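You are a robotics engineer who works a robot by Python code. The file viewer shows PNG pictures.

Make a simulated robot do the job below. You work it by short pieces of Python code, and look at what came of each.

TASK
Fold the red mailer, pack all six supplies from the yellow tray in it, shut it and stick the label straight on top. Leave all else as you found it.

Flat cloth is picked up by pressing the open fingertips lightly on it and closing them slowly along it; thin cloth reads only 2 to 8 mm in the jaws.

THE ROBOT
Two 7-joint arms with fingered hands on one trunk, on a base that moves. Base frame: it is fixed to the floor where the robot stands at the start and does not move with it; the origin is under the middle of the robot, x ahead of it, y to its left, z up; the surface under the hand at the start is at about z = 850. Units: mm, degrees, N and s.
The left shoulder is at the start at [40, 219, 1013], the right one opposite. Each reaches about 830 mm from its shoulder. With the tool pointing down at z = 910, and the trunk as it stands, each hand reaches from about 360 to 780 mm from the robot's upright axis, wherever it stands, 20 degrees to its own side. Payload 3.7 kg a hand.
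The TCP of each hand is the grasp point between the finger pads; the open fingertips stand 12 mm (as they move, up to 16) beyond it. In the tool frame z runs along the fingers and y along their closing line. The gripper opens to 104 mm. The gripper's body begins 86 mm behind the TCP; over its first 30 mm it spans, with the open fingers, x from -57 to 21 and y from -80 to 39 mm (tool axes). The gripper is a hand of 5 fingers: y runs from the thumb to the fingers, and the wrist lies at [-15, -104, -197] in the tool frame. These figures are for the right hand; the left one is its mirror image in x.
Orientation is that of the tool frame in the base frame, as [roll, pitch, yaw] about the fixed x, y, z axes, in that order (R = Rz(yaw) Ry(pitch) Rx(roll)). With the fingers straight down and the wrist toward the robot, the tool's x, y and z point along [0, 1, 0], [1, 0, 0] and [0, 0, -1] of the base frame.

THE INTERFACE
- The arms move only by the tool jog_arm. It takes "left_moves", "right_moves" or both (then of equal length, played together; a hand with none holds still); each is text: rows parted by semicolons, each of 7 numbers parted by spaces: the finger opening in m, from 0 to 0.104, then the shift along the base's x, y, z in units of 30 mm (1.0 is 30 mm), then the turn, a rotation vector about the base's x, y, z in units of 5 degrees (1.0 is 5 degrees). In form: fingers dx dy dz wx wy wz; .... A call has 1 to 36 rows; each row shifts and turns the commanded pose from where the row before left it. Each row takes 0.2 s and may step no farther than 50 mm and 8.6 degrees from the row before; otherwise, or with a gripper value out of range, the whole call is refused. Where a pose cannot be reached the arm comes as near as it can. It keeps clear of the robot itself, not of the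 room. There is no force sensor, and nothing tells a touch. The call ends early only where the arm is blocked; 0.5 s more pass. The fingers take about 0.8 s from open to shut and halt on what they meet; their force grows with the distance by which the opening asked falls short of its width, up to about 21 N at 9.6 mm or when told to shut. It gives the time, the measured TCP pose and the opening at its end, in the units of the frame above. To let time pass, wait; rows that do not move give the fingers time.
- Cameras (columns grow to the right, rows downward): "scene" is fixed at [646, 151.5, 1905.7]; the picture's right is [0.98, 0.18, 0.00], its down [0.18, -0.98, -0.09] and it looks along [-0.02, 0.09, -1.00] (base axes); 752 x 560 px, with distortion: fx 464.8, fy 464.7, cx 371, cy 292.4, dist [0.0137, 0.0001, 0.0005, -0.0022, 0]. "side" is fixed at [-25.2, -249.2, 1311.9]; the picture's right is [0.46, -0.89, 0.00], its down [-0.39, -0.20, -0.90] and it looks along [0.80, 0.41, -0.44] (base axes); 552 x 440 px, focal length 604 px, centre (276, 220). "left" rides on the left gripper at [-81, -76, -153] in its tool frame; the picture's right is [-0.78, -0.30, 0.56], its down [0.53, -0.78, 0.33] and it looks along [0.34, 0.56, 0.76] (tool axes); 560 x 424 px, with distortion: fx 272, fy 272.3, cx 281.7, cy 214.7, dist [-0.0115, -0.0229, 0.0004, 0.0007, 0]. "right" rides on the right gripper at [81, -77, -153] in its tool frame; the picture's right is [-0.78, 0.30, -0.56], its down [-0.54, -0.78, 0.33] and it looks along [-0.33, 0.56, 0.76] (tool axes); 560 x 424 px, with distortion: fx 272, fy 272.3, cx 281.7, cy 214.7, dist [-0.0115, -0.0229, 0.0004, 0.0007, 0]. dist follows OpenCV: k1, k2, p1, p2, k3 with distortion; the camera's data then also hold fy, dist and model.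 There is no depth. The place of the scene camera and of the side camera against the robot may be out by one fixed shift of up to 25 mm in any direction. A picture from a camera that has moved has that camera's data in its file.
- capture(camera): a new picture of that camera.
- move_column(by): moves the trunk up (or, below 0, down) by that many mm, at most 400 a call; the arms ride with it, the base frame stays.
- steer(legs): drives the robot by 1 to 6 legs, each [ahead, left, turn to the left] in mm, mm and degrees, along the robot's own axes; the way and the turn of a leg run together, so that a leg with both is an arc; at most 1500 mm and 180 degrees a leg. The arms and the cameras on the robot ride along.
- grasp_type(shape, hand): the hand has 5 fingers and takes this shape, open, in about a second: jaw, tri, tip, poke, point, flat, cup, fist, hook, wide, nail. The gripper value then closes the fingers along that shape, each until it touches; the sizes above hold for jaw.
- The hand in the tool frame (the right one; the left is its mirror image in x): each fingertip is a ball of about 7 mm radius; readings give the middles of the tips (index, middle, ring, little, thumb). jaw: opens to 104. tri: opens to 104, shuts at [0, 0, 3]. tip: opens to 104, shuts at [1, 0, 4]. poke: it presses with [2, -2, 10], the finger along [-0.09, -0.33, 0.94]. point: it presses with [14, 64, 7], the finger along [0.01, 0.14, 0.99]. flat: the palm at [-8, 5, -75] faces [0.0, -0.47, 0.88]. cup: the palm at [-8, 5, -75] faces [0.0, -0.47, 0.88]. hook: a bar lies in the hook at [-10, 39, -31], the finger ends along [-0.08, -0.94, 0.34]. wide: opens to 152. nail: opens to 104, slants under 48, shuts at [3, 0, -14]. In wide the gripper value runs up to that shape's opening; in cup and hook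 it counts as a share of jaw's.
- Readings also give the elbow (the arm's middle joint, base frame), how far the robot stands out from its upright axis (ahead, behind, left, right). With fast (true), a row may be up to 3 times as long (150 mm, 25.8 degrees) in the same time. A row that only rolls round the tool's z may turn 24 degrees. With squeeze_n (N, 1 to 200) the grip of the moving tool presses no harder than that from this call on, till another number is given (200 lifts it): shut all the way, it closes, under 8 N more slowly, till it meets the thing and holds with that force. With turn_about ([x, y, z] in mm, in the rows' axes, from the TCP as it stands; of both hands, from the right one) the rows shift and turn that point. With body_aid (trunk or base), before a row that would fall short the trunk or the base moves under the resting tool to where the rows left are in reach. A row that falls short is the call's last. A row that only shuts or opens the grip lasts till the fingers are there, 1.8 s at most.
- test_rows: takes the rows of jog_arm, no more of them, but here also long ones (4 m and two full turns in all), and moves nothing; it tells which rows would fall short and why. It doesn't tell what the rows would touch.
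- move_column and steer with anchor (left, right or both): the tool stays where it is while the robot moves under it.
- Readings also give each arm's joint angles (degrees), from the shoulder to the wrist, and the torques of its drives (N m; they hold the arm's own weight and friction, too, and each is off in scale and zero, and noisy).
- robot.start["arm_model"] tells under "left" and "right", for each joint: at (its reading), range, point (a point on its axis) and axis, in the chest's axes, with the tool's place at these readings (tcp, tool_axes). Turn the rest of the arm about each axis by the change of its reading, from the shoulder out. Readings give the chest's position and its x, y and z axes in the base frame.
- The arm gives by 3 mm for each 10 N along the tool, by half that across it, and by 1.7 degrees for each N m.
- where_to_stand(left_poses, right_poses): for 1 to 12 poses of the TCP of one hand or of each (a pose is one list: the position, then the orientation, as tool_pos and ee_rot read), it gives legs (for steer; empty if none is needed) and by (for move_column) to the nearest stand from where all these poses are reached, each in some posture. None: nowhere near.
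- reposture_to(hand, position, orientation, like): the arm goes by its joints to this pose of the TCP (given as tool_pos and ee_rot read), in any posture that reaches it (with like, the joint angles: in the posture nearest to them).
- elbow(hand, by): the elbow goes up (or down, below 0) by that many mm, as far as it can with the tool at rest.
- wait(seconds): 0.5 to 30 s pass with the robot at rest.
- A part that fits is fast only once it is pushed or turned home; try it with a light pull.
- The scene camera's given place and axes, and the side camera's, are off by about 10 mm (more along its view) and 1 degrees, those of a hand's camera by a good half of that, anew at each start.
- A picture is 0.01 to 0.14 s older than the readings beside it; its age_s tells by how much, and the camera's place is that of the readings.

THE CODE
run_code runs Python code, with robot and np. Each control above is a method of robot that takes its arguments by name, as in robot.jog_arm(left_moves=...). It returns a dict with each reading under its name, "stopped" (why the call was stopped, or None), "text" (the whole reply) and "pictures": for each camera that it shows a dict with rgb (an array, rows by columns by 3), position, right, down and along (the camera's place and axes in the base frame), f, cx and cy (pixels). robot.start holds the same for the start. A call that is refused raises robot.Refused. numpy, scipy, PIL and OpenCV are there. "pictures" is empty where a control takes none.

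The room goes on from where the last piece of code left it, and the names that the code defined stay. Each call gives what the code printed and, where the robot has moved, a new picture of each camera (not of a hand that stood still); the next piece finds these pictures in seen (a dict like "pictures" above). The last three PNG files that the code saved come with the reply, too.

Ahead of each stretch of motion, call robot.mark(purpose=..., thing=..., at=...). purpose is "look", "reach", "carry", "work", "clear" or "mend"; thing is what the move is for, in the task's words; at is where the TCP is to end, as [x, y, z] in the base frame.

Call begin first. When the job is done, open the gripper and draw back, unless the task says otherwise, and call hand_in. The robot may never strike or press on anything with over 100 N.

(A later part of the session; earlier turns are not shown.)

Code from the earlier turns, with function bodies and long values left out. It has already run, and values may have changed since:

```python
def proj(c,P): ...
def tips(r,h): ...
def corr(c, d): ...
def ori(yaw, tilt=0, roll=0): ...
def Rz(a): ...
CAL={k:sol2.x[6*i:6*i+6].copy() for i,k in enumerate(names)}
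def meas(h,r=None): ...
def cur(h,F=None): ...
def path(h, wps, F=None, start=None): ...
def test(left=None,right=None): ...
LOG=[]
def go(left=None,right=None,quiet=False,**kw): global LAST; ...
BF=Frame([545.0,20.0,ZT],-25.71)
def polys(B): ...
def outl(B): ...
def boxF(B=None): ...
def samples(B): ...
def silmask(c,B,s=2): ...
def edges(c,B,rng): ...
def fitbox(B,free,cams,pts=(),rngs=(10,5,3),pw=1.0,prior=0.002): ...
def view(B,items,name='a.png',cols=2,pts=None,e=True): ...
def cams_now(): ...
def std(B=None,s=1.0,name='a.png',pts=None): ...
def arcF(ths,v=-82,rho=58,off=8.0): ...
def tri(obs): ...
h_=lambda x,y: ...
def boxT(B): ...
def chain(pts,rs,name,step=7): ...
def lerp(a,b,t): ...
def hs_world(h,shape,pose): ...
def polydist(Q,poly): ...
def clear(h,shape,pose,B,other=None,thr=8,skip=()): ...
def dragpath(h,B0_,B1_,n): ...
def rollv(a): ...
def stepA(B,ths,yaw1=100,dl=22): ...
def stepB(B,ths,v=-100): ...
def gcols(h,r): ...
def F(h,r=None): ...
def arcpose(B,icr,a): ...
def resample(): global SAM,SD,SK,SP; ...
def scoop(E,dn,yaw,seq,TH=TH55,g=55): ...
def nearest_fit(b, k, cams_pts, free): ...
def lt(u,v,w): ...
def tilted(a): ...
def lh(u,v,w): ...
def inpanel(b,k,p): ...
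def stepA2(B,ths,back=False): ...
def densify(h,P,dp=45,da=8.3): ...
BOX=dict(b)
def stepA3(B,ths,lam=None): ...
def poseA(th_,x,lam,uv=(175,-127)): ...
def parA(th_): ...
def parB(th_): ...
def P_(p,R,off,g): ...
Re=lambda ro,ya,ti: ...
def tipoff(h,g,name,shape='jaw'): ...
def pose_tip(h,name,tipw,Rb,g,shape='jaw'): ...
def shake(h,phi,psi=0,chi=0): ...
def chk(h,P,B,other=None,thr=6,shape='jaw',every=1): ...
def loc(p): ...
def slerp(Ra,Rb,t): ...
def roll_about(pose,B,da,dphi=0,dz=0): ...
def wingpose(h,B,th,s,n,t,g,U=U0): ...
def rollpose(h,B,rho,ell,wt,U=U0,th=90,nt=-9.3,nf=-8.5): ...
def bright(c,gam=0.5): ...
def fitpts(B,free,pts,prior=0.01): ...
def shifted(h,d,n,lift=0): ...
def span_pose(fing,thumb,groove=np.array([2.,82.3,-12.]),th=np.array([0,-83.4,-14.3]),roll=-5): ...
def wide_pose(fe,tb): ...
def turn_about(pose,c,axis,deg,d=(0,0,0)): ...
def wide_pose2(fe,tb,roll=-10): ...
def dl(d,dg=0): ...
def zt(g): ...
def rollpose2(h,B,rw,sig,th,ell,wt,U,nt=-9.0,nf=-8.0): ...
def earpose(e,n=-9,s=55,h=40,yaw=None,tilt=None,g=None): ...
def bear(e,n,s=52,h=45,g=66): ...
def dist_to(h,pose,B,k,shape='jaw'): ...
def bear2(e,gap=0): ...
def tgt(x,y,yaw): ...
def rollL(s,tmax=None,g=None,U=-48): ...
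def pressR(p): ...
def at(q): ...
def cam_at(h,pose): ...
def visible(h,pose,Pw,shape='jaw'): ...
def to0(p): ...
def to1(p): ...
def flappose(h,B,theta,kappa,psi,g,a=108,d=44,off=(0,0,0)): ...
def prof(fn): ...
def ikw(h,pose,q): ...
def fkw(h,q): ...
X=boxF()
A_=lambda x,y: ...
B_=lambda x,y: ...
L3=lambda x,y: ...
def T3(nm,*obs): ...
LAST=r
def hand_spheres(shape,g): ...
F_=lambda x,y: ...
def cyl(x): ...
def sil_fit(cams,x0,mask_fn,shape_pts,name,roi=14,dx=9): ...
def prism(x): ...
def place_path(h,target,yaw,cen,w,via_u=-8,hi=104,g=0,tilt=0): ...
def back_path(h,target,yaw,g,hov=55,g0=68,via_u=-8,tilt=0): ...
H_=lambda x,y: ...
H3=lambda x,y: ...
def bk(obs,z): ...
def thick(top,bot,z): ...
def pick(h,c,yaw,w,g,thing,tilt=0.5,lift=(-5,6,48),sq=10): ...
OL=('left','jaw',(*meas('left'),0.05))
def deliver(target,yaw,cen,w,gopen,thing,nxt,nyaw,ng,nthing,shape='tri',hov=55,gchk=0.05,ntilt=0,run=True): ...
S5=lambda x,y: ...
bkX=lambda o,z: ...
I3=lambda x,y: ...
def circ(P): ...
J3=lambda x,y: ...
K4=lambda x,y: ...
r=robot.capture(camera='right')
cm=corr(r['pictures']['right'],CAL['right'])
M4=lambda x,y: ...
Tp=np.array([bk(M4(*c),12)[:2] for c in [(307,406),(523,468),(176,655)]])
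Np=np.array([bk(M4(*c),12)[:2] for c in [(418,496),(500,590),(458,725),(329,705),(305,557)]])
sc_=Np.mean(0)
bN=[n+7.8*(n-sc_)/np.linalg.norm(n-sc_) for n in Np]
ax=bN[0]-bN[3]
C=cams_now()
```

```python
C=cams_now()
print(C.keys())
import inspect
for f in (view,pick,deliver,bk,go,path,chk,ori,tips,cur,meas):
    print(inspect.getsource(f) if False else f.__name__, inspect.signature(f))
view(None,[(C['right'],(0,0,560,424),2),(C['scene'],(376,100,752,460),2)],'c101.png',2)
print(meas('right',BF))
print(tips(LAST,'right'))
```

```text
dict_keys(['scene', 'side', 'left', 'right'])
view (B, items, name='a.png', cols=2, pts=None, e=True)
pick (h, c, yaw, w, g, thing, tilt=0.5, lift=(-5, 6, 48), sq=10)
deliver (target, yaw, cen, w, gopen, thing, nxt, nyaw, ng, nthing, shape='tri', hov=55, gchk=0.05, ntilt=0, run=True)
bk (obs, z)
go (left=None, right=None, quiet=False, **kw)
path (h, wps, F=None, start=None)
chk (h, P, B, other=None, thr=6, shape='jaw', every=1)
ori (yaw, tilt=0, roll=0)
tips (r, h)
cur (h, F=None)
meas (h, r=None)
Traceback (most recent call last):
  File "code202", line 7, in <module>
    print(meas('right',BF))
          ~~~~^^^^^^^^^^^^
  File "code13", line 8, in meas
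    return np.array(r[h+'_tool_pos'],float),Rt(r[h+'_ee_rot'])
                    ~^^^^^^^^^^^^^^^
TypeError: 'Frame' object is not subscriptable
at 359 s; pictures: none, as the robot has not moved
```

View /workdir/runs/start0/c101.png

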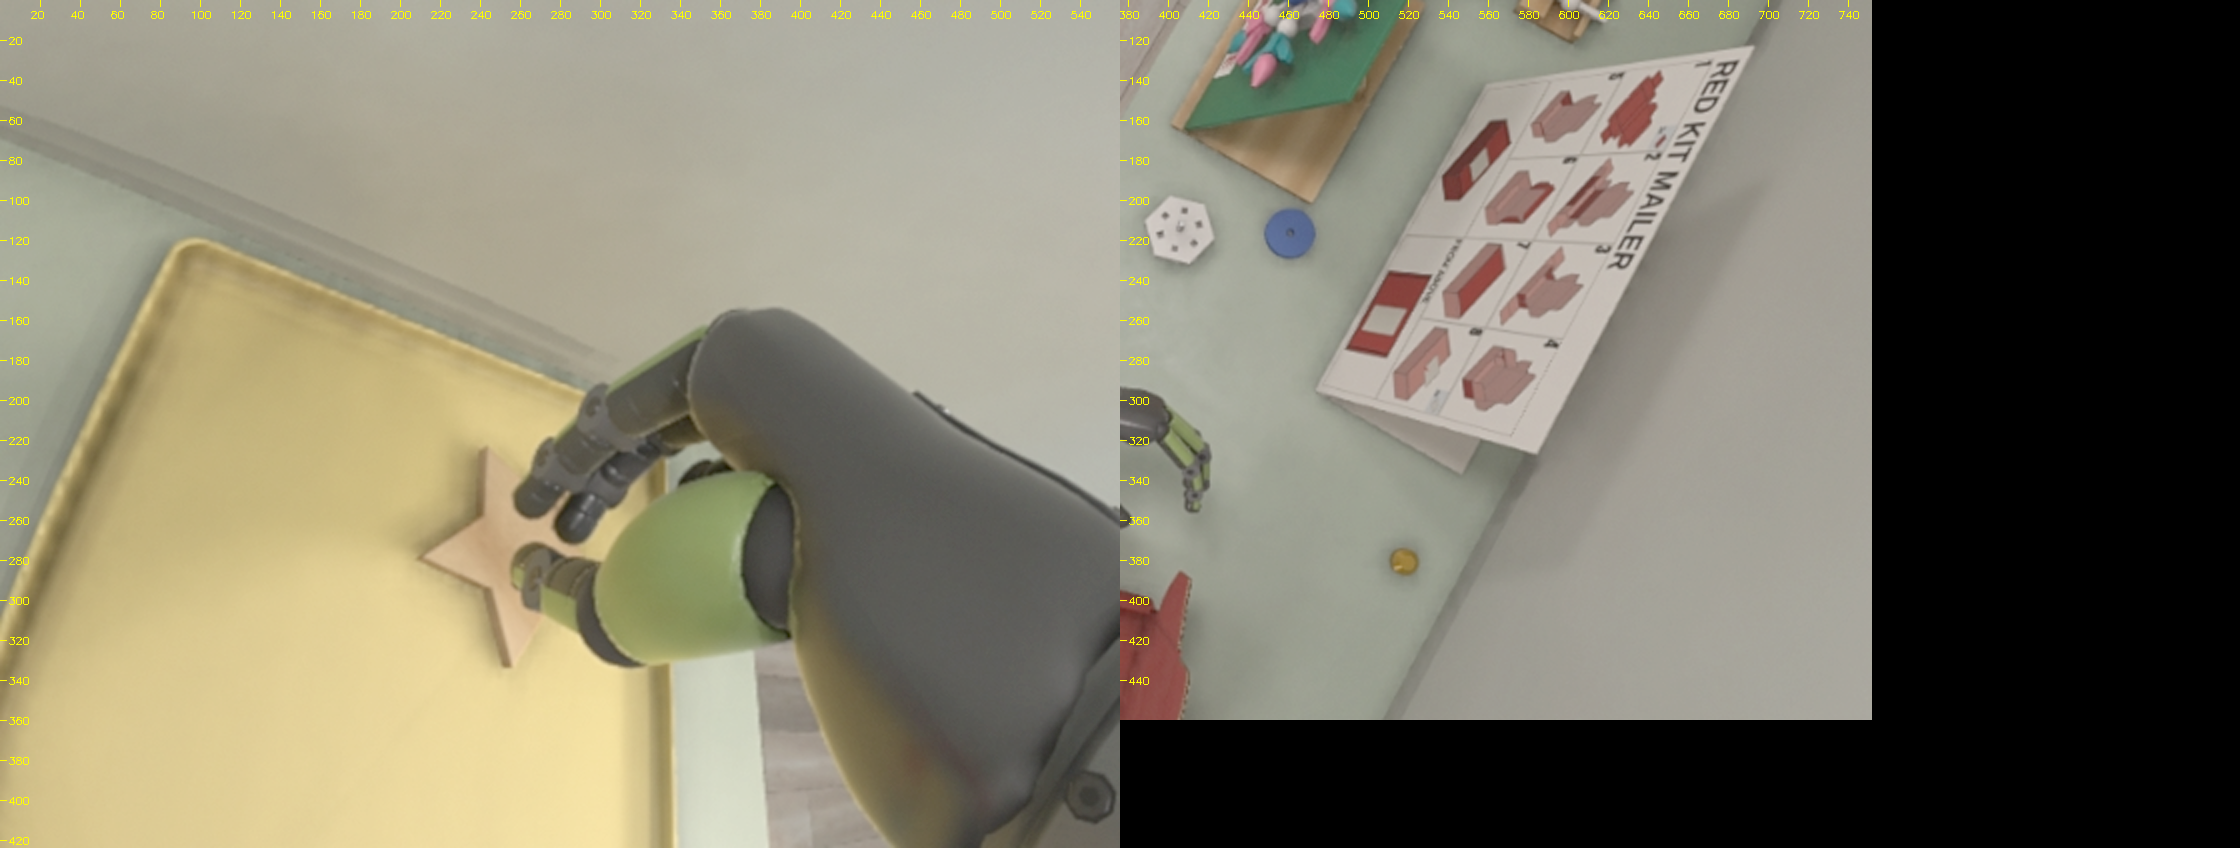

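```python
view(None,[(C['right'],(190,200,340,350),6),(C['scene'],(0,0,752,560),1.35)],'c102.png',2)
p,R=meas('right'); print(BF.l(p)); print(np.round(BF.R.T@R,3) if hasattr(BF,'R') else '')
print(tips(LAST,'right'))
print(LAST['text'])
```

```text
[ 401.06 -422.88   59.5 ]
[[ 0.19  0.98  0.02]
 [ 0.98 -0.19  0.  ]
 [ 0.01  0.02 -1.  ]]
[[ 741.94 -538.82  906.32]
 [ 731.14 -551.97  906.72]
 [ 701.9  -550.91  968.46]
 [ 694.08 -559.59  973.98]
 [ 710.27 -525.57  906.85]]
clock: 358.3
left_tool_pos: [697.5, 118.4, 1071.8]
left_ee_rot: [156.1, 59.4, 95.4]
left_grip_width: 49.0
left_shape: jaw
left_fingertips: [[-5.8, 31.6, 4.3], [11.3, 32.1, 3.9], [27.6, 31.9, -0.3], [42.2, 34.8, -11.9], [-0.1, -32.9, 2.5]]
left_joint angles: [30.1, 65.6, -41.0, 129.0, 8.2, -42.5, 125.5]
left_joint torques: [8.75, 7.29, 5.93, 2.49, -0.62, 0.62, 0.02]
left_elbow: [334.4, 463.5, 1104.8]
right_tool_pos: [722.9, -535.0, 909.5]
right_ee_rot: [179.1, -0.3, 53.3]
right_grip_width: 24.1
right_shape: tri
right_fingertips: [[8.3, 17.5, 3.5], [-8.7, 16.7, 3.0], [-25.0, -6.4, -59.2], [-36.6, -7.4, -64.8], [0.0, -15.8, 2.4]]
right_joint angles: [91.6, 55.4, -115.4, 73.5, 59.7, -46.3, 69.6]
right_joint torques: [9.75, -0.64, 3.37, -1.69, -0.61, 0.41, -0.02]
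right_elbow: [355.2, -510.9, 1217.2]
right joints allow a turn about the tool's z of: [80.0, -20.0]
trunk travel left (down, up): [-458.0, 13.0]
robot x, y, heading: [167.1, -23.0, -5.4]
stands out: [651.0, 301.0, 578.0, 541.0]
chest position: [166.9, -24.5, 1220.6]
chest axes: [[0.9955, -0.0944, -0.0013], [0.0944, 0.9955, 0.0002], [0.0013, -0.0003, 1.0]]
at 359 s; pictures: none, as the robot has not moved
```

View /workdir/runs/start0/c102.png

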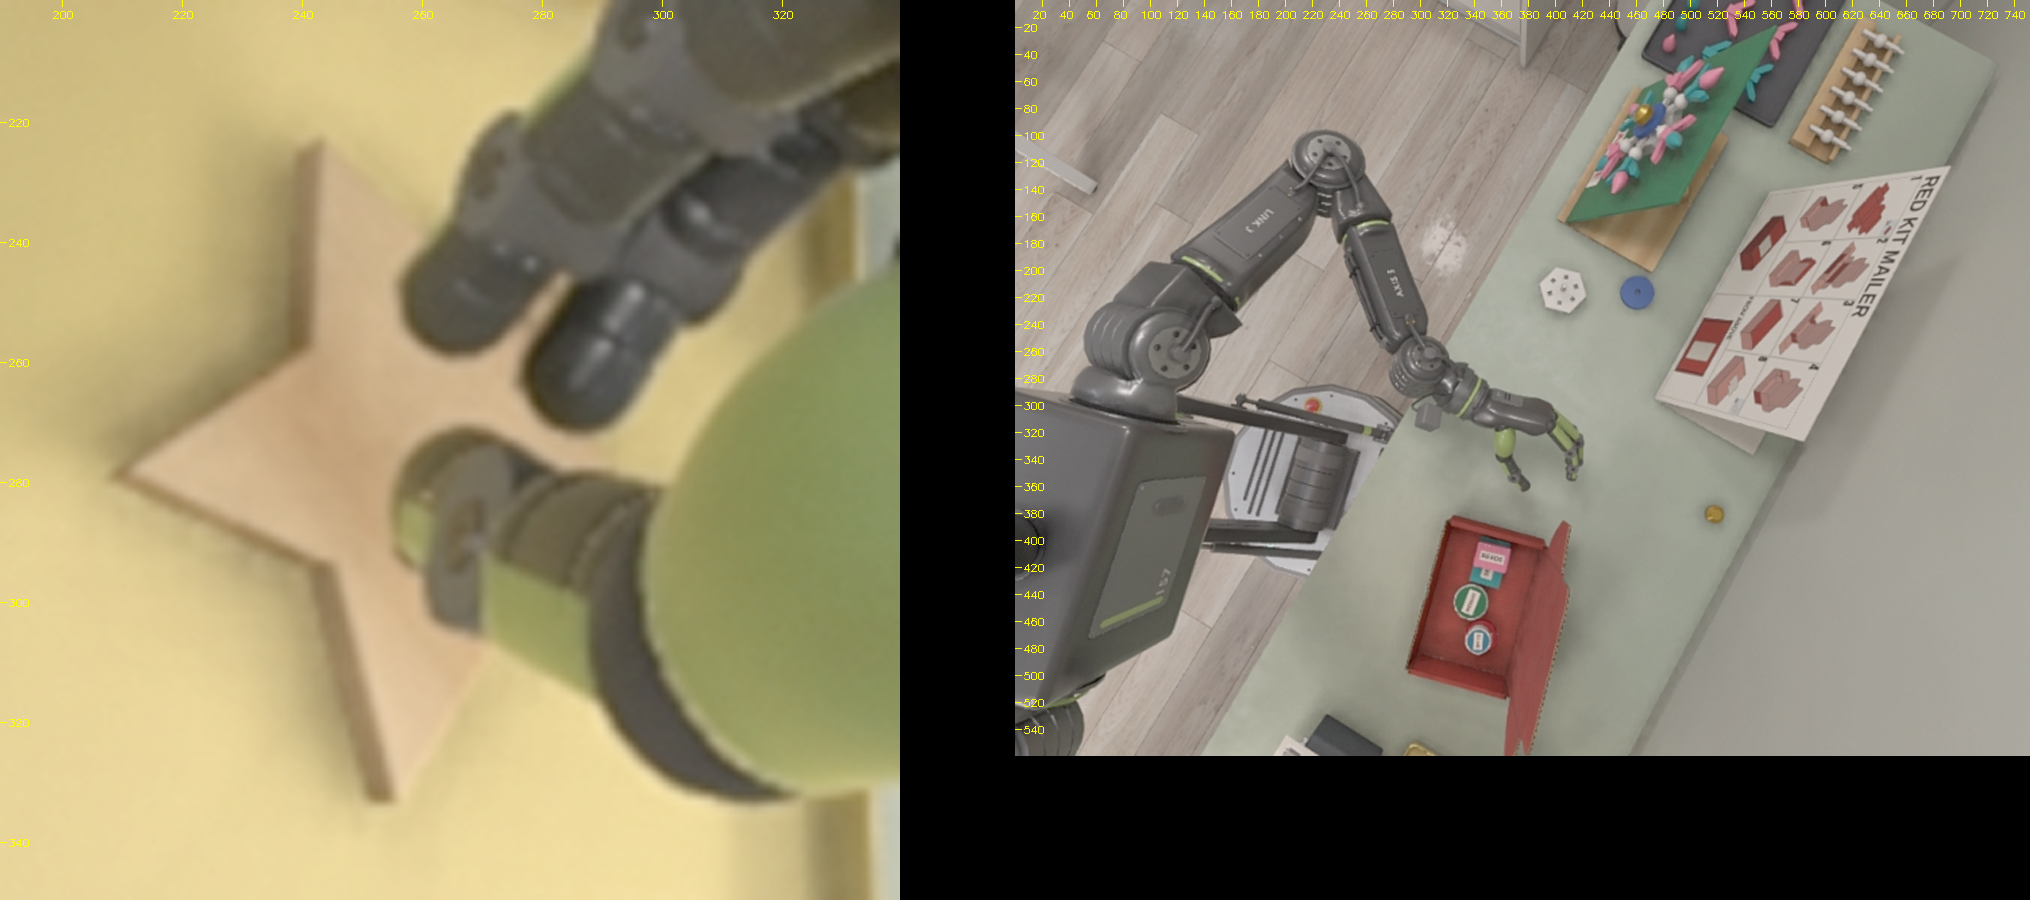

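```python
pts={'tA':(243.7,223),'nA':(241.5,257.5),'tB':(209,278.3),'nB':(245,293.5),'tC':(255.7,333)}
P={k:bk((C['right'],v),12) for k,v in pts.items()}
for k in P: print(k,np.round(P[k],1))
from scipy.optimize import least_squares
def res(x):
    cx,cy,a,R1,R2=x; o=[]
    for i,k in enumerate(['tA','nA','tB','nB','tC']):
        an=np.radians(a+36*i); r=R1 if k[0]=='t' else R2
        o+=list(P[k][:2]-[cx+r*np.cos(an),cy+r*np.sin(an)])
    return o
s=least_squares(res,[414,-437,40,44,23]); print(s.x,np.round(s.fun,1))
cx,cy,a,R1,R2=s.x
for i in range(10):
    an=np.radians(a+36*i); r=R1 if i%2==0 else R2
    print('tip' if i%2==0 else 'notch',round(a+36*i,1),round(cx+r*np.cos(an),1),round(cy+r*np.sin(an),1))
# where do the fingertips project -> check camera offset
for t in tips(LAST,'right')[[0,1,4]]:
    print(np.round(proj(C['right'],t),1))
import inspect
```

```text
tA [ 445.4 -414.3   12. ]
nA [ 416.3 -419.2   12. ]
tB [ 393.3 -398.2   12. ]
nB [ 390.2 -428.6   12. ]
tC [ 364.7 -443.6   12. ]
[ 409.65 -441.75   38.08   45.53   23.5 ] [-0.1 -0.6  0.2 -0.1 -0.7  0.8  0.   0.1  0.6 -0.2]
tip 38.1 445.5 -413.7
notch 74.1 416.1 -419.2
tip 110.1 394.0 -399.0
notch 146.1 390.2 -428.6
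tip 182.1 364.2 -443.4
notch 218.1 391.2 -456.2
tip 254.1 397.2 -485.5
notch 290.1 417.7 -463.8
tip 326.1 447.4 -467.2
notch 362.1 433.1 -440.9
[270.9 237.6]
[290.1 251. ]
[264.9 288.8]
at 359 s; pictures: none, as the robot has not moved
```

```python
import cv2
from PIL import Image
im=C['right']['rgb']
def crop(box,s):
    x0,y0,x1,y1=box
    return cv2.resize(im[y0:y1,x0:x1],None,fx=s,fy=s,interpolation=cv2.INTER_CUBIC)
view(None,[(C['right'],(230,215,270,265),16),(C['right'],(232,288,272,338),16)],'c103.png',2)
for k in ('tA','tC','nB','nA'):
    q=P[k].copy()
    print(k,[np.round(proj(C['right'],BF.w([q[0],q[1],w])),1).tolist() for w in (12,8,6,4,2)])
print(len(LOG)); 
for l in LOG[-4:]:
    print(type(l), l if not isinstance(l,dict) else {k:l[k] for k in l if k in('clock','right_tool_pos','right_grip_width','right_fingertips','right_joint torques')})
```

```text
tA [[243.7, 223.0], [241.5, 224.5], [240.5, 225.2], [239.4, 225.9], [238.4, 226.6]]
tC [[255.7, 333.0], [253.1, 333.0], [251.8, 333.1], [250.5, 333.1], [249.3, 333.1]]
nB [[245.0, 293.5], [242.6, 294.1], [241.4, 294.4], [240.3, 294.7], [239.1, 295.0]]
nA [[241.5, 257.5], [239.2, 258.6], [238.1, 259.1], [237.1, 259.6], [236.0, 260.2]]
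117
<class 'dict'> {'clock': 354.1, 'right_tool_pos': [734.8, -549.6, 899.2], 'right_grip_width': 73.2, 'right_fingertips': [[9.8, 43.1, 4.2], [-9.7, 44.3, 3.9], [-25.0, -6.6, -56.3], [-37.7, -7.9, -61.8], [0.7, -45.0, 3.1]], 'right_joint torques': [10.55, 1.14, 3.19, -1.25, -0.67, 0.45, 0.11]}
<class 'dict'> {'clock': 355.9, 'right_tool_pos': [735.6, -546.4, 866.4], 'right_grip_width': 72.8, 'right_fingertips': [[9.8, 43.1, 4.2], [-9.7, 44.3, 3.9], [-25.0, -6.6, -56.3], [-37.7, -7.9, -61.8], [0.7, -45.0, 3.1]], 'right_joint torques': [10.04, 1.11, 3.58, -2.26, -0.41, 0.36, 0.07]}
<class 'dict'> {'clock': 357.4, 'right_tool_pos': [736.4, -546.0, 866.5], 'right_grip_width': 45.9, 'right_fingertips': [[9.0, 28.2, 3.2], [-9.6, 28.4, 4.2], [-25.0, -6.6, -56.3], [-36.0, -8.7, -62.2], [0.1, -32.9, 2.7]], 'right_joint torques': [10.32, 1.03, 2.79, -1.91, -0.52, 0.26, -0.02]}
<class 'dict'> {'clock': 358.3, 'right_tool_pos': [722.9, -535.0, 909.5], 'right_grip_width': 24.1, 'right_fingertips': [[8.3, 17.5, 3.5], [-8.7, 16.7, 3.0], [-25.0, -6.4, -59.2], [-36.6, -7.4, -64.8], [0.0, -15.8, 2.4]], 'right_joint torques': [9.75, -0.64, 3.37, -1.69, -0.61, 0.41, -0.02]}
at 359 s; pictures: c103.png
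```

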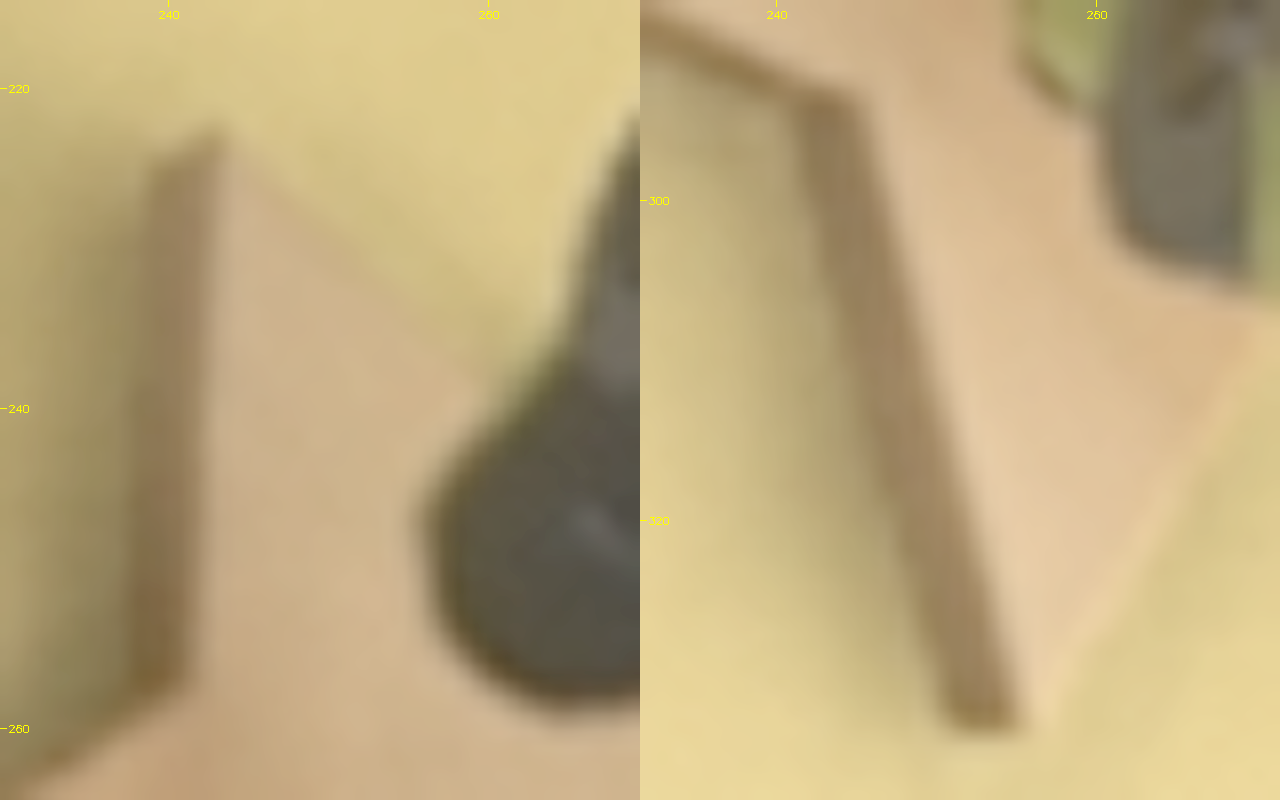

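```python
O=ori(-16,0.5); c=(412.3,-432.3)
PR=path('right',[((c[0],c[1],27),O,74,9),((c[0],c[1],11.5),O,74,8)],BF)
PR=[(p,R,0.074) for p,R,g in PR]
print(len(PR),test(right=PR))
print('F before',F('right'))
robot.mark(purpose='mend',thing='wooden star',at=[float(v) for v in PR[-1][0]])
go(right=PR,quiet=True); print('down',BF.l(LAST['right_tool_pos']).round(1),BF.l(tips(LAST,'right'))[[0,1,4]].round(1).tolist(),F('right'),LAST['right_joint torques'])
C=cams_now()
view(None,[(C['right'],(170,170,370,370),5)],'c104.png',1)
```

```text
6 rows: every row is in reach
right fingertips at the last pose, as now bent (base frame): [[742.0, -549.0, 858.0], [730.0, -562.0, 858.0], [707.0, -563.0, 918.0], [698.0, -570.0, 924.0], [721.0, -542.0, 859.0]]
6 every row is in reach
right fingertips at the last pose, as now bent (base frame): [[742.0, -549.0, 858.0], [730.0, -562.0, 858.0], [707.0, -563.0, 918.0], [698.0, -570.0, 924.0], [721.0, -542.0, 859.0]]
F before [ 14.3   1.  -12.1]
down [ 412.7 -431.7   15.2] [[457.5, -434.9, 11.5], [452.7, -452.5, 11.7], [369.1, -419.8, 12.6]] [ 11.2  -0.1 -15.1] [7.99, 0.97, 1.84, -0.87, -0.13, 0.11, 0.09]
at 361 s; pictures: scene, right, side, c104.png
```

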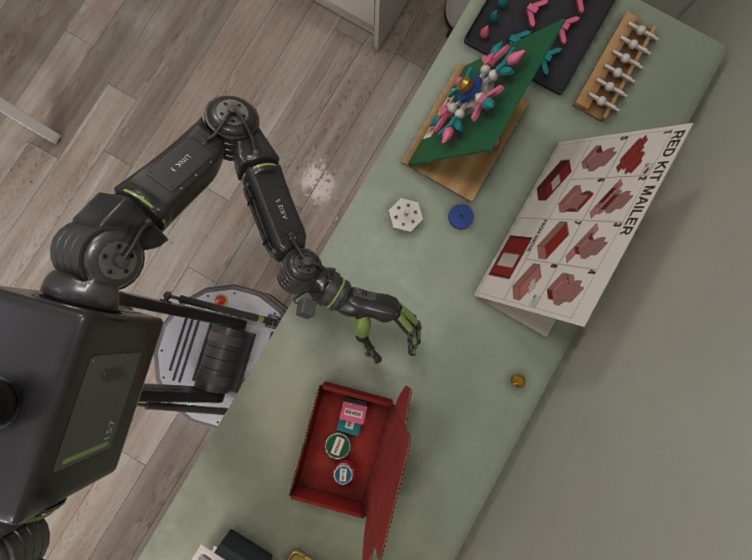

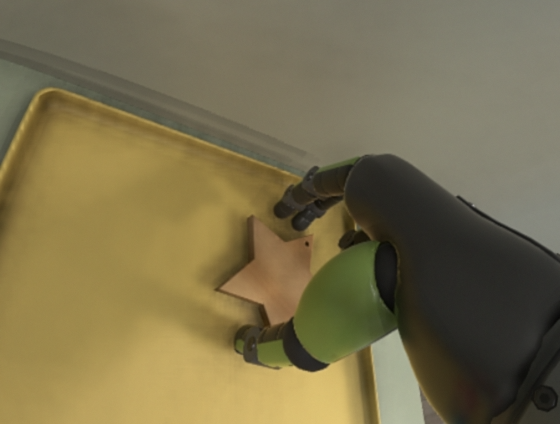

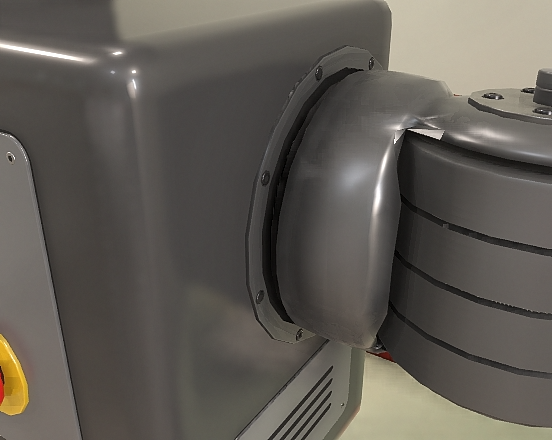

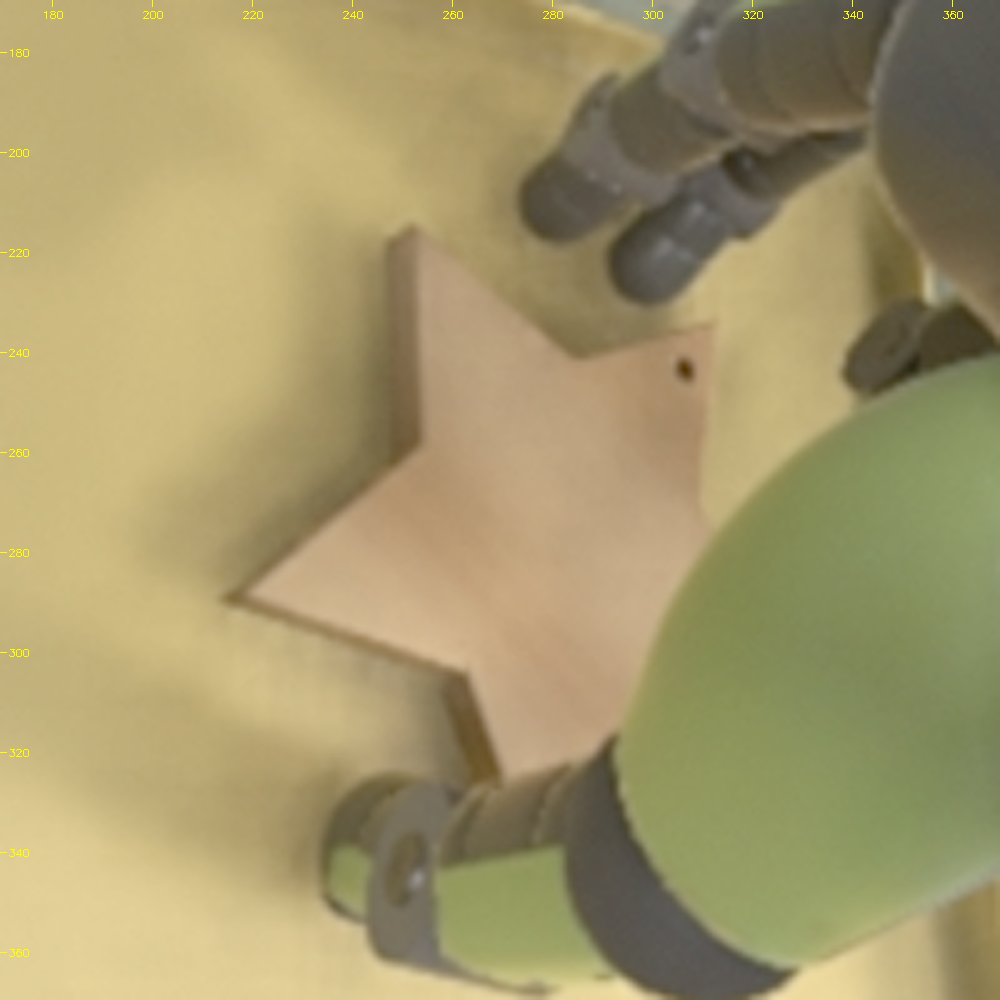

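```python
pts={'tA':(252.7,214.7),'nA':(254,258),'tB':(217.5,288.3),'nB':(263.5,303.8),'n1':(285,241.3),'t5':(312.7,234.3)}
Q={k:bk((C['right'],v),12) for k,v in pts.items()}
p,R=meas('right')
for k in Q: print(k,np.round(Q[k],1),np.round(R.T@(BF.w(Q[k])-p),1))
for t in tips(LAST,'right')[[0,1,4]]: print(np.round(proj(C['right'],t),1))
for v in [(281.7,209),(300,221.5)]:
    q=bk((C['right'],v),11.5); print(np.round(R.T@(BF.w(q)-p),1))
print(LAST['right_fingertips'],LAST['right_ee_rot'])
# triangulate with the earlier view to get the top's height
```

```text
tA [ 444.  -413.4   12. ] [26.  25.2  3.7]
nA [ 415.3 -418.3   12. ] [13.5 -1.2  3.3]
tB [ 392.8 -398.1   12. ] [ 27.  -28.2   3. ]
nB [ 389.1 -428.5   12. ] [ -3.2 -23.7   2.8]
n1 [ 432.8 -440.7   12. ] [-3.3 21.7  3.5]
t5 [ 445.5 -465.4   12. ] [-23.7  40.6   3.6]
[280.5 207.8]
[299.5 220.8]
[246.9 338.7]
[ 7.6 43.6  4.4]
[-10.1  43.9   4.2]
[[8.8, 43.9, 4.4], [-9.4, 44.0, 4.0], [-25.1, -6.2, -56.2], [-35.6, -8.7, -61.8], [-0.2, -45.3, 2.0]] [179.2, -0.4, 48.8]
at 361 s; pictures: none, as the robot has not moved
```

```python
O=ori(-16,2.5); c=(411.8,-433.5)
PR=path('right',[((c[0],c[1],12),O,74,8)],BF)
robot.mark(purpose='mend',thing='wooden star',at=[float(v) for v in PR[-1][0]])
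p,R,_=PR[-1]
go(right=[(p,R,0.070),(p,R,0.0)],squeeze_n=6,quiet=True); print('shut',LAST['right_grip_width'],BF.l(LAST['right_tool_pos']).round(1),BF.l(tips(LAST,'right'))[[0,1,4]].round(1).tolist(),F('right'),LAST['right_fingertips'])
C=cams_now()
view(None,[(C['right'],(170,170,370,370),5)],'c105.png',1)
```

```text
shut 45.9 [ 411.7 -432.2   17.7] [[444.4, -433.3, 14.3], [438.6, -449.1, 14.9], [383.6, -424.0, 13.8]] [ 14.6  -1.4 -17.3] [[7.7, 31.7, 4.6], [-9.0, 30.4, 3.8], [-24.8, -3.6, -66.2], [-36.7, -5.9, -71.5], [0.3, -29.3, 2.9]]
at 363 s; pictures: scene, right, side, c105.png
```

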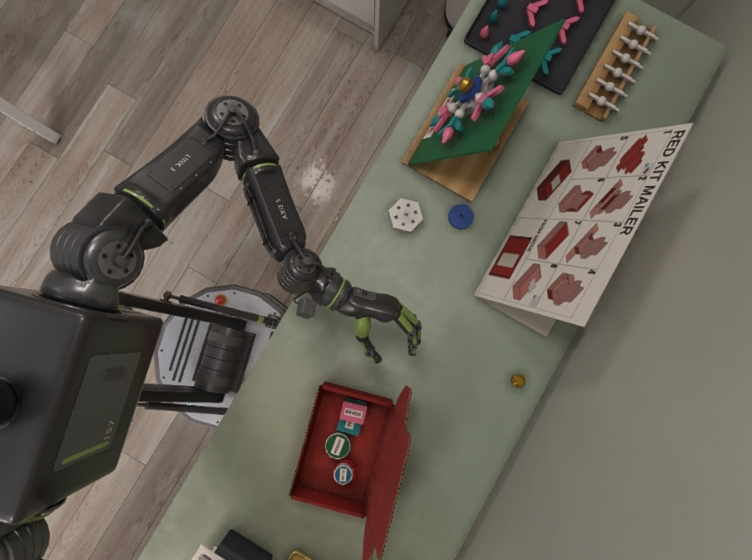

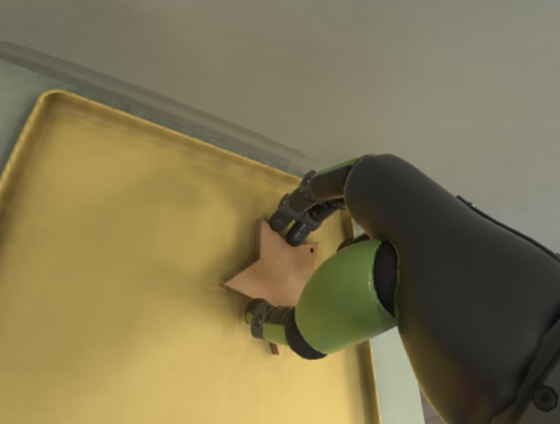

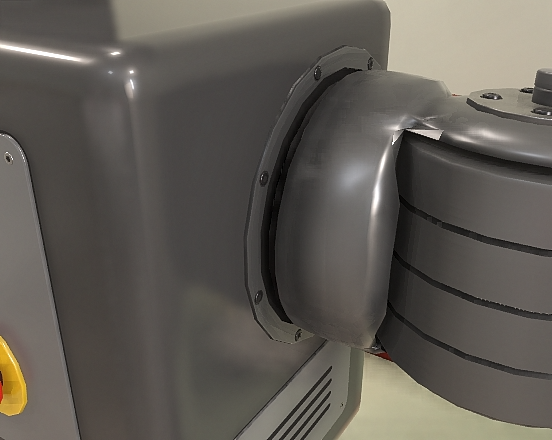

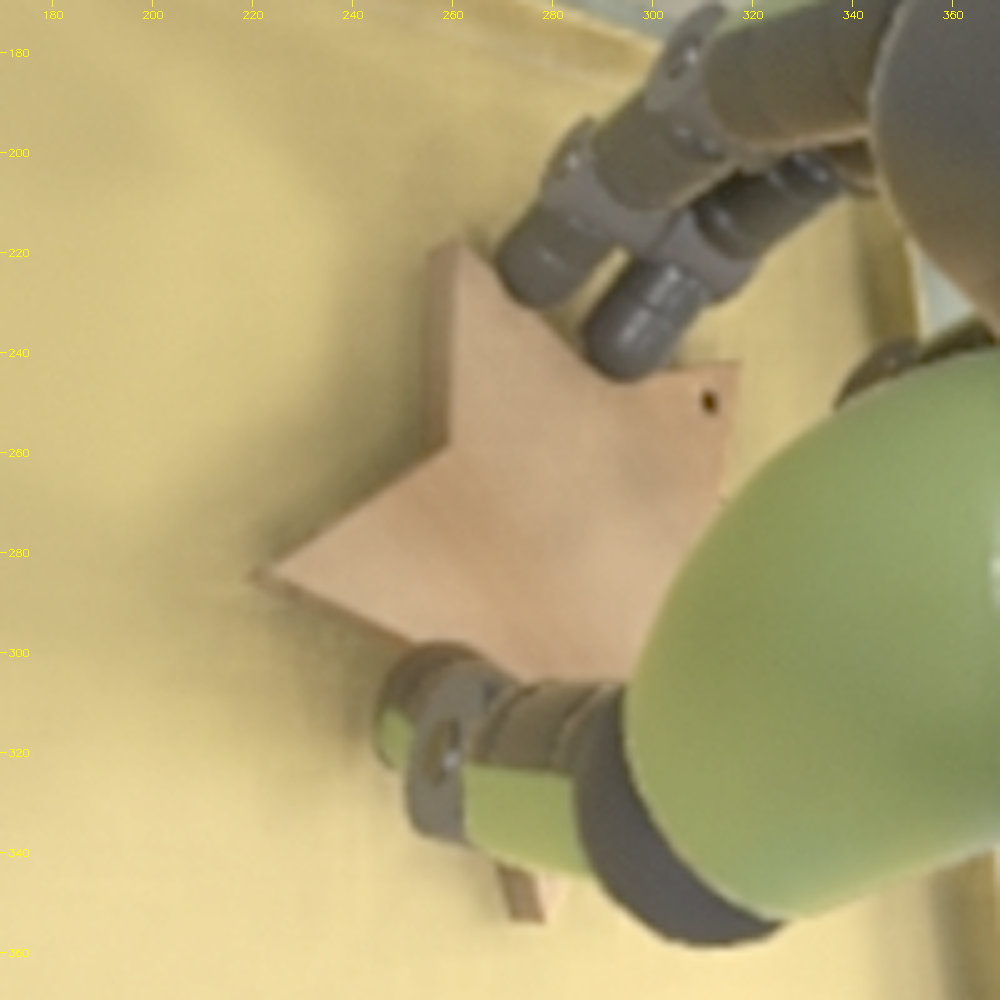

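```python
PR=path('right',[((c[0],c[1],20),O,0,4),((c[0],c[1],36),O,0,8)],BF)
robot.mark(purpose='carry',thing='wooden star',at=[float(v) for v in X.w([-2,9.5,28.5])])
go(right=PR,quiet=True); print('up',LAST['right_grip_width'],BF.l(LAST['right_tool_pos']).round(1),F('right'),LAST['right_fingertips'])
C=cams_now()
view(None,[(C['right'],(170,170,370,370),5)],'c106.png',1)
```

```text
up 41.5 [ 412.6 -434.3   35.8] [10.9 -1.4 -8.9] [[7.8, 28.8, 4.0], [-9.2, 28.2, 3.6], [-24.8, -3.6, -66.2], [-36.7, -5.9, -71.5], [-0.4, -26.1, 1.7]]
at 364 s; pictures: scene, right, side, c106.png
```

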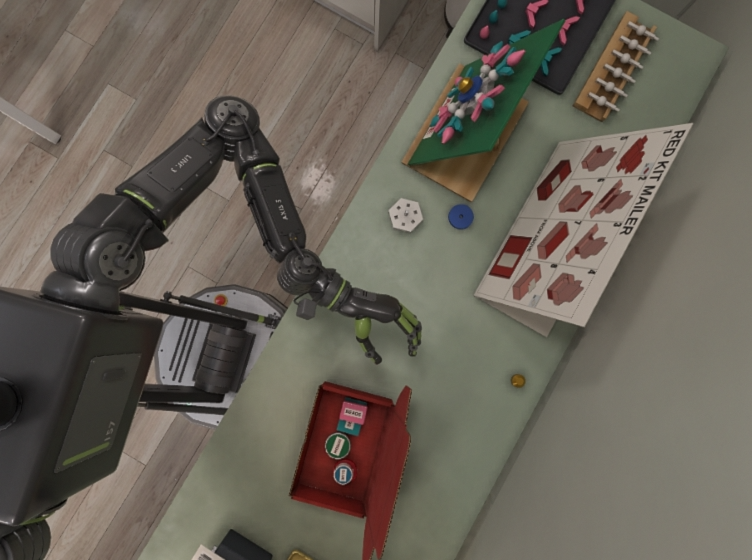

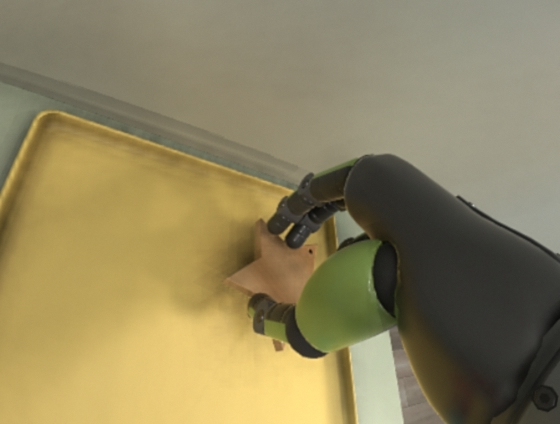

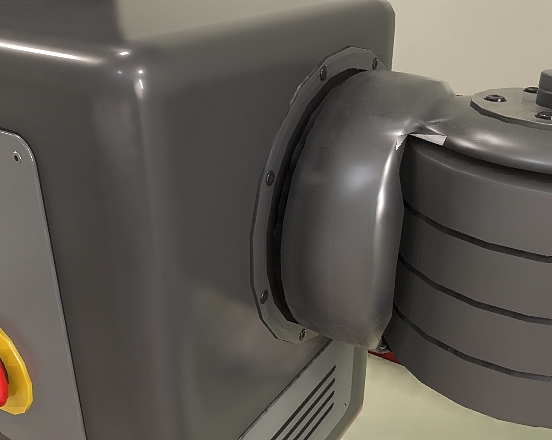

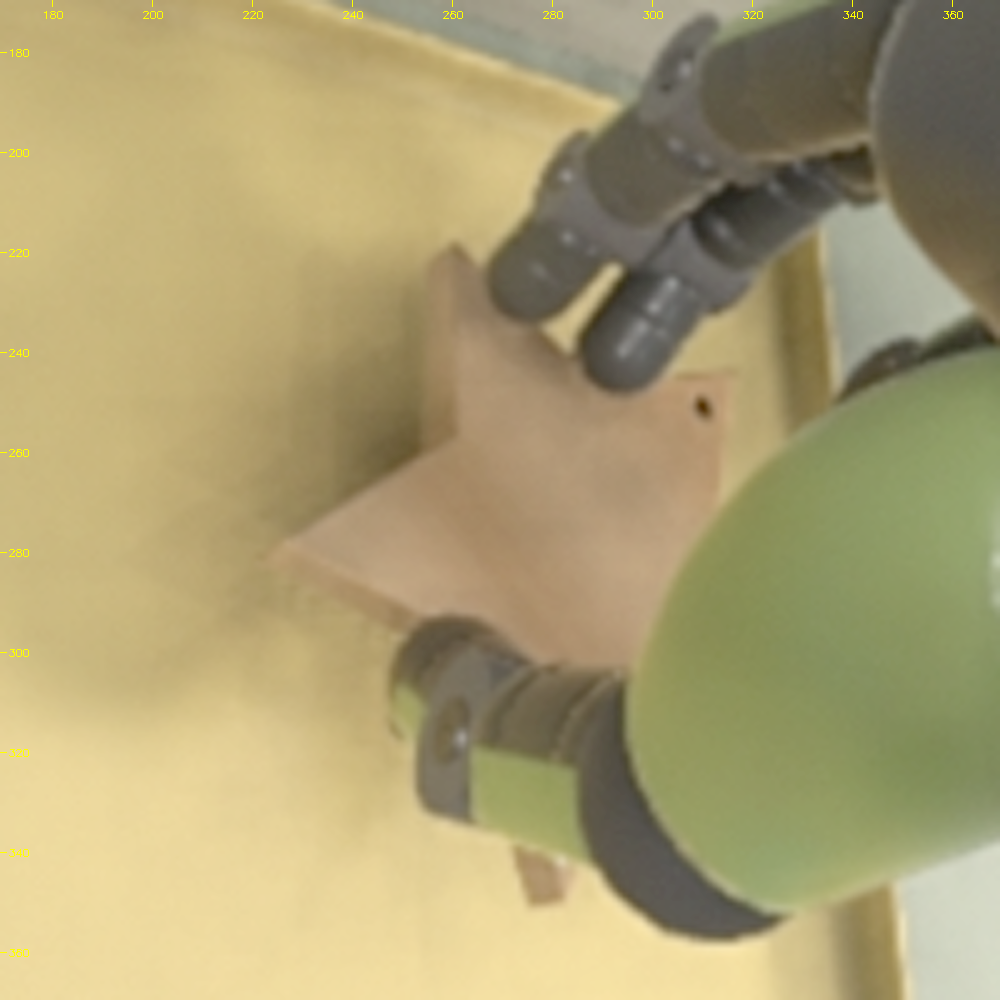

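```python
C0=C
r=robot.wait(seconds=0.7); LAST=r
print(r['right_grip_width'],r['right_fingertips'])
C=cams_now()
view(None,[(C0['right'],(200,190,340,370),6),(C['right'],(200,190,340,370),6)],'c107.png',2)
```

```text
41.5 [[7.8, 28.8, 4.0], [-9.2, 28.2, 3.6], [-24.8, -3.6, -66.2], [-36.7, -5.9, -71.5], [-0.4, -26.1, 1.7]]
at 365 s; pictures: scene, side, c107.png
```

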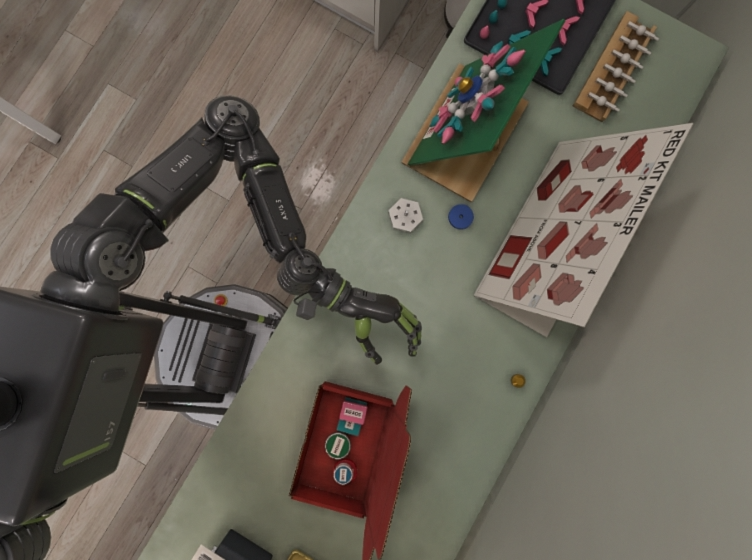

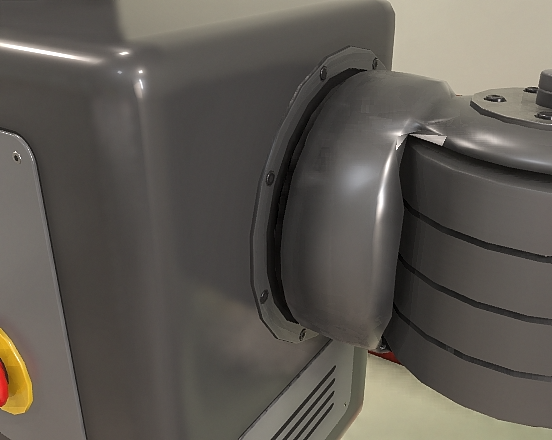

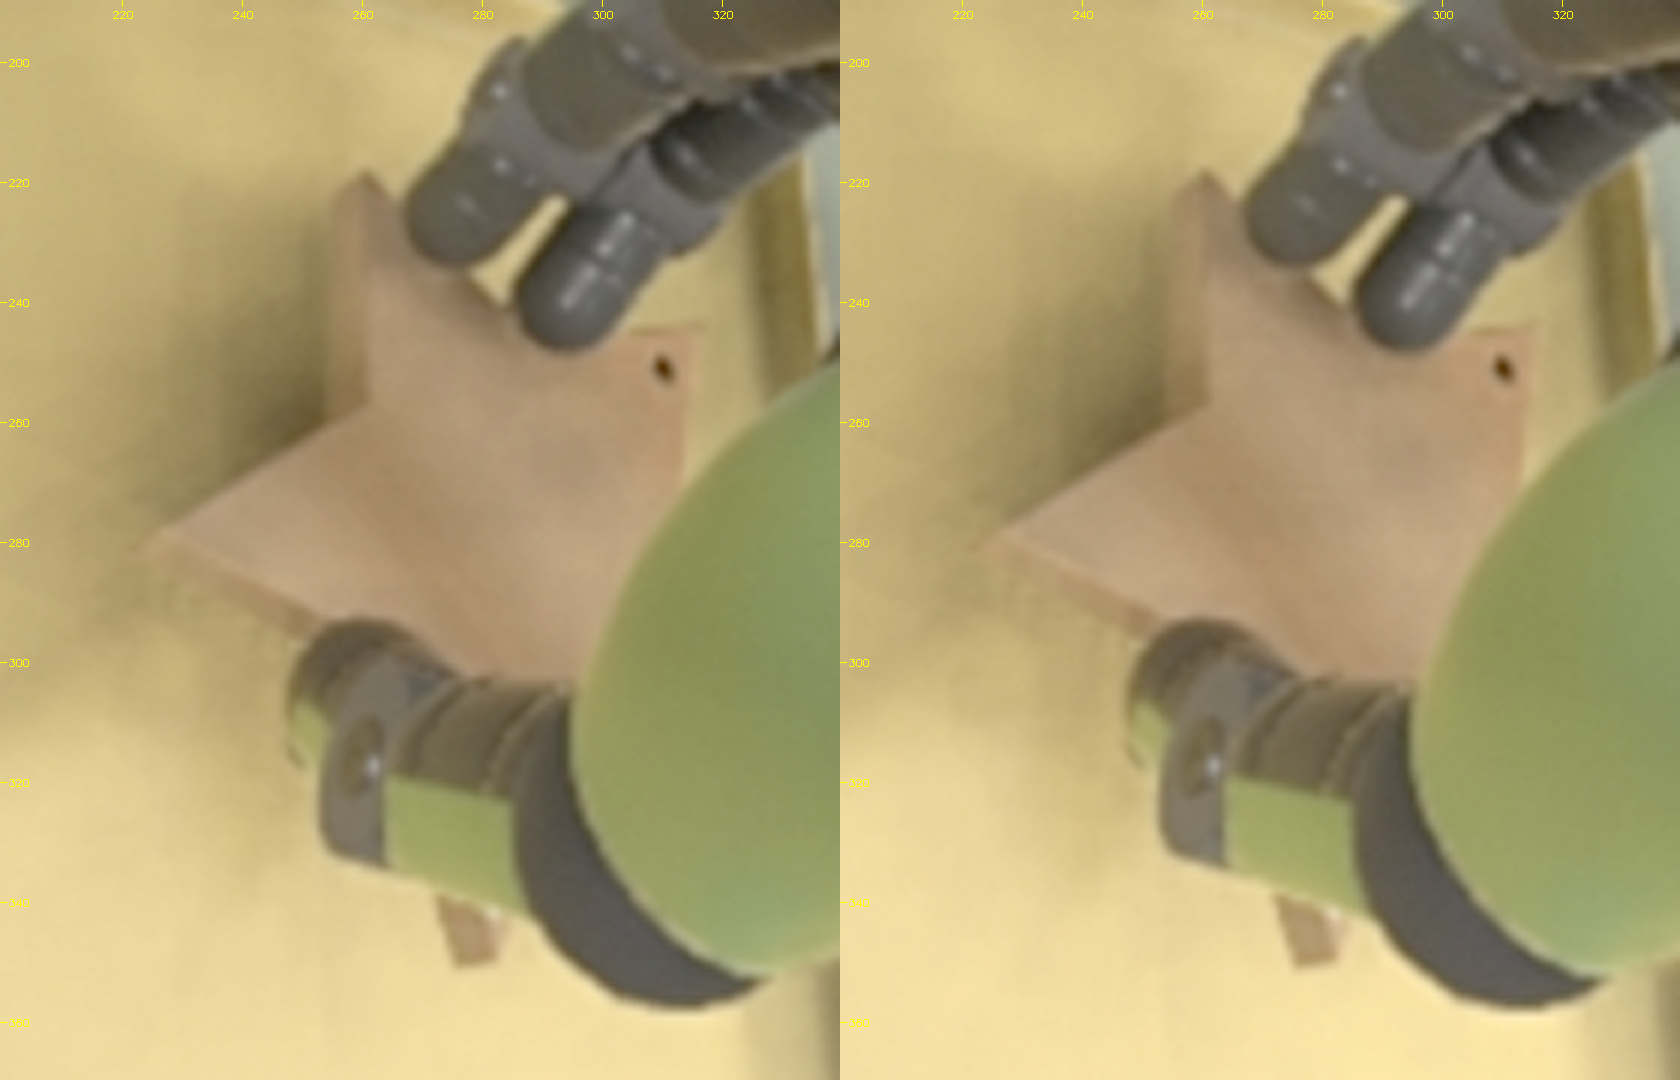

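```python
from scipy.spatial.transform import Rotation as Rot
def starpts(R1=45.5,R2=23.5,t=7.5):
    d={}
    for k,a,r in (('tA',0,R1),('nA',36,R2),('tB',72,R1),('nB',108,R2),('tC',144,R1),('t4',216,R1),('t5',-72,R1),('n1',-36,R2)):
        d[k]=np.array([r*np.cos(np.radians(a)),r*np.sin(np.radians(a)),0]); d[k+'b']=d[k]-[0,0,t]
    return d
SP=starpts()
def fitstar(cam,obs,x0):
    def res(x):
        Rm=Rot.from_rotvec(np.radians([x[3],x[4],0])).as_matrix()@Rz(x[5])
        return np.concatenate([proj(cam,BF.w(x[:3]+Rm@SP[k]))-np.array(v) for k,v in obs.items()])
    s=least_squares(res,x0); x=s.x
    Rm=Rot.from_rotvec(np.radians([x[3],x[4],0])).as_matrix()@Rz(x[5])
    print(np.round(x,1),np.round(s.fun,1)); 
    return x,{k:x[:3]+Rm@SP[k] for k in SP}
obs={'tA':(260.5,218),'nA':(261.5,257),'tB':(227,278.5),'tC':(282.3,349.5),'t5':(316.5,244),'tAb':(255,222.5),'nAb':(254,260.5),'tCb':(275.3,351)}
x,S=fitstar(C['right'],obs,[410,-441,30,0,0,35])
for k in ('tAb','tBb','tCb','t4b','t5b','n1','nB'): print(k,S[k].round(1))
print(BF.l(tips(LAST,'right')).round(1))
```

```text
[ 409.6 -450.6   29.2    0.8    5.7   31. ] [ 0.1  0.1 -0.6  0.  -0.2 -0.2  0.1  0.2 -0.4 -0.3  0.1 -0.   1.   0.2 -0.1 -0.1]
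tAb [ 447.6 -427.    18.2]
tBb [ 398.7 -406.1   23.4]
tCb [ 363.7 -446.5   26.3]
t4b [ 391.1 -492.3   23. ]
t5b [ 443.  -480.3   18. ]
n1 [ 432.9 -452.6   26.9]
nB [ 391.9 -435.2   31.2]
[[ 442.3 -434.6   33.5]
 [ 437.1 -450.8   33.9]
 [ 399.5 -456.6  102.2]
 [ 393.8 -467.4  107.4]
 [ 387.2 -427.7   33.5]]
at 365 s; pictures: none, as the robot has not moved
```

```python
p,R=meas('right')
cen=R.T@(BF.w(x[:3])-p); print('centre in tool',cen.round(1))
for k in ('tAb','tBb','tCb','t4b','t5b'): print(k,(R.T@(BF.w(S[k])-p)).round(1))
print(X.l(p))
```

```text
centre in tool [-16.4   1.4   7.1]
tAb [16.6 31.2 19.4]
tBb [ 23.4 -21.3  12.1]
tCb [-24.9 -43.9   8.1]
t4b [-61.6  -5.3  13. ]
t5b [-36.   41.1  20. ]
[ 128.04 -438.57   36.3 ]
at 365 s; pictures: none, as the robot has not moved
```

```python
p0,R0b,_=cur('right',X); O=ori(0,1)
tcp=np.array([-9,14,31.5])
PR=path('right',[(p0+[-2,3,12],R0b,0,12),(p0+[-12,20,30],slerp(R0b,O,0.08),0,28),((75,-345,95),slerp(R0b,O,0.35),0,34),((15,-230,110),slerp(R0b,O,0.7),0,36),((-8,-130,112),O,0,36),((-11,-40,106),O,0,34),((-10,0,88),O,0,26),((-9,13,62),O,0,20),(tcp+[0,0,8],O,0,13),(tcp,O,0,5)],X)
print(len(PR))
chk('right',[(p,R,0.045) for p,R,g in PR[:-1]]+[(PR[-1][0],PR[-1][1],0.064)],BOX,other=OL,thr=9,shape='tri')
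t=test(right=PR)
if 'every row' in t:
    robot.mark(purpose='carry',thing='wooden star',at=[float(v) for v in PR[-1][0]])
    go(right=PR,quiet=True); print('set',X.l(LAST['right_tool_pos']).round(1),LAST['right_grip_width'],F('right'))
    C=cams_now()
    view(None,[(C['right'],(130,130,430,424),3),(C['scene'],(270,360,430,540),5)],'c108.png',2)
```

```text
24
24 rows: every row is in reach
right fingertips at the last pose, as now bent (base frame): [[658.0, -83.0, 879.0], [656.0, -100.0, 879.0], [621.0, -114.0, 948.0], [618.0, -126.0, 953.0], [603.0, -87.0, 880.0]]
set [-7.7 14.2 33.2] 41.5 [  3.7   8.  -13.4]
at 370 s; pictures: scene, right, side, c108.png
```

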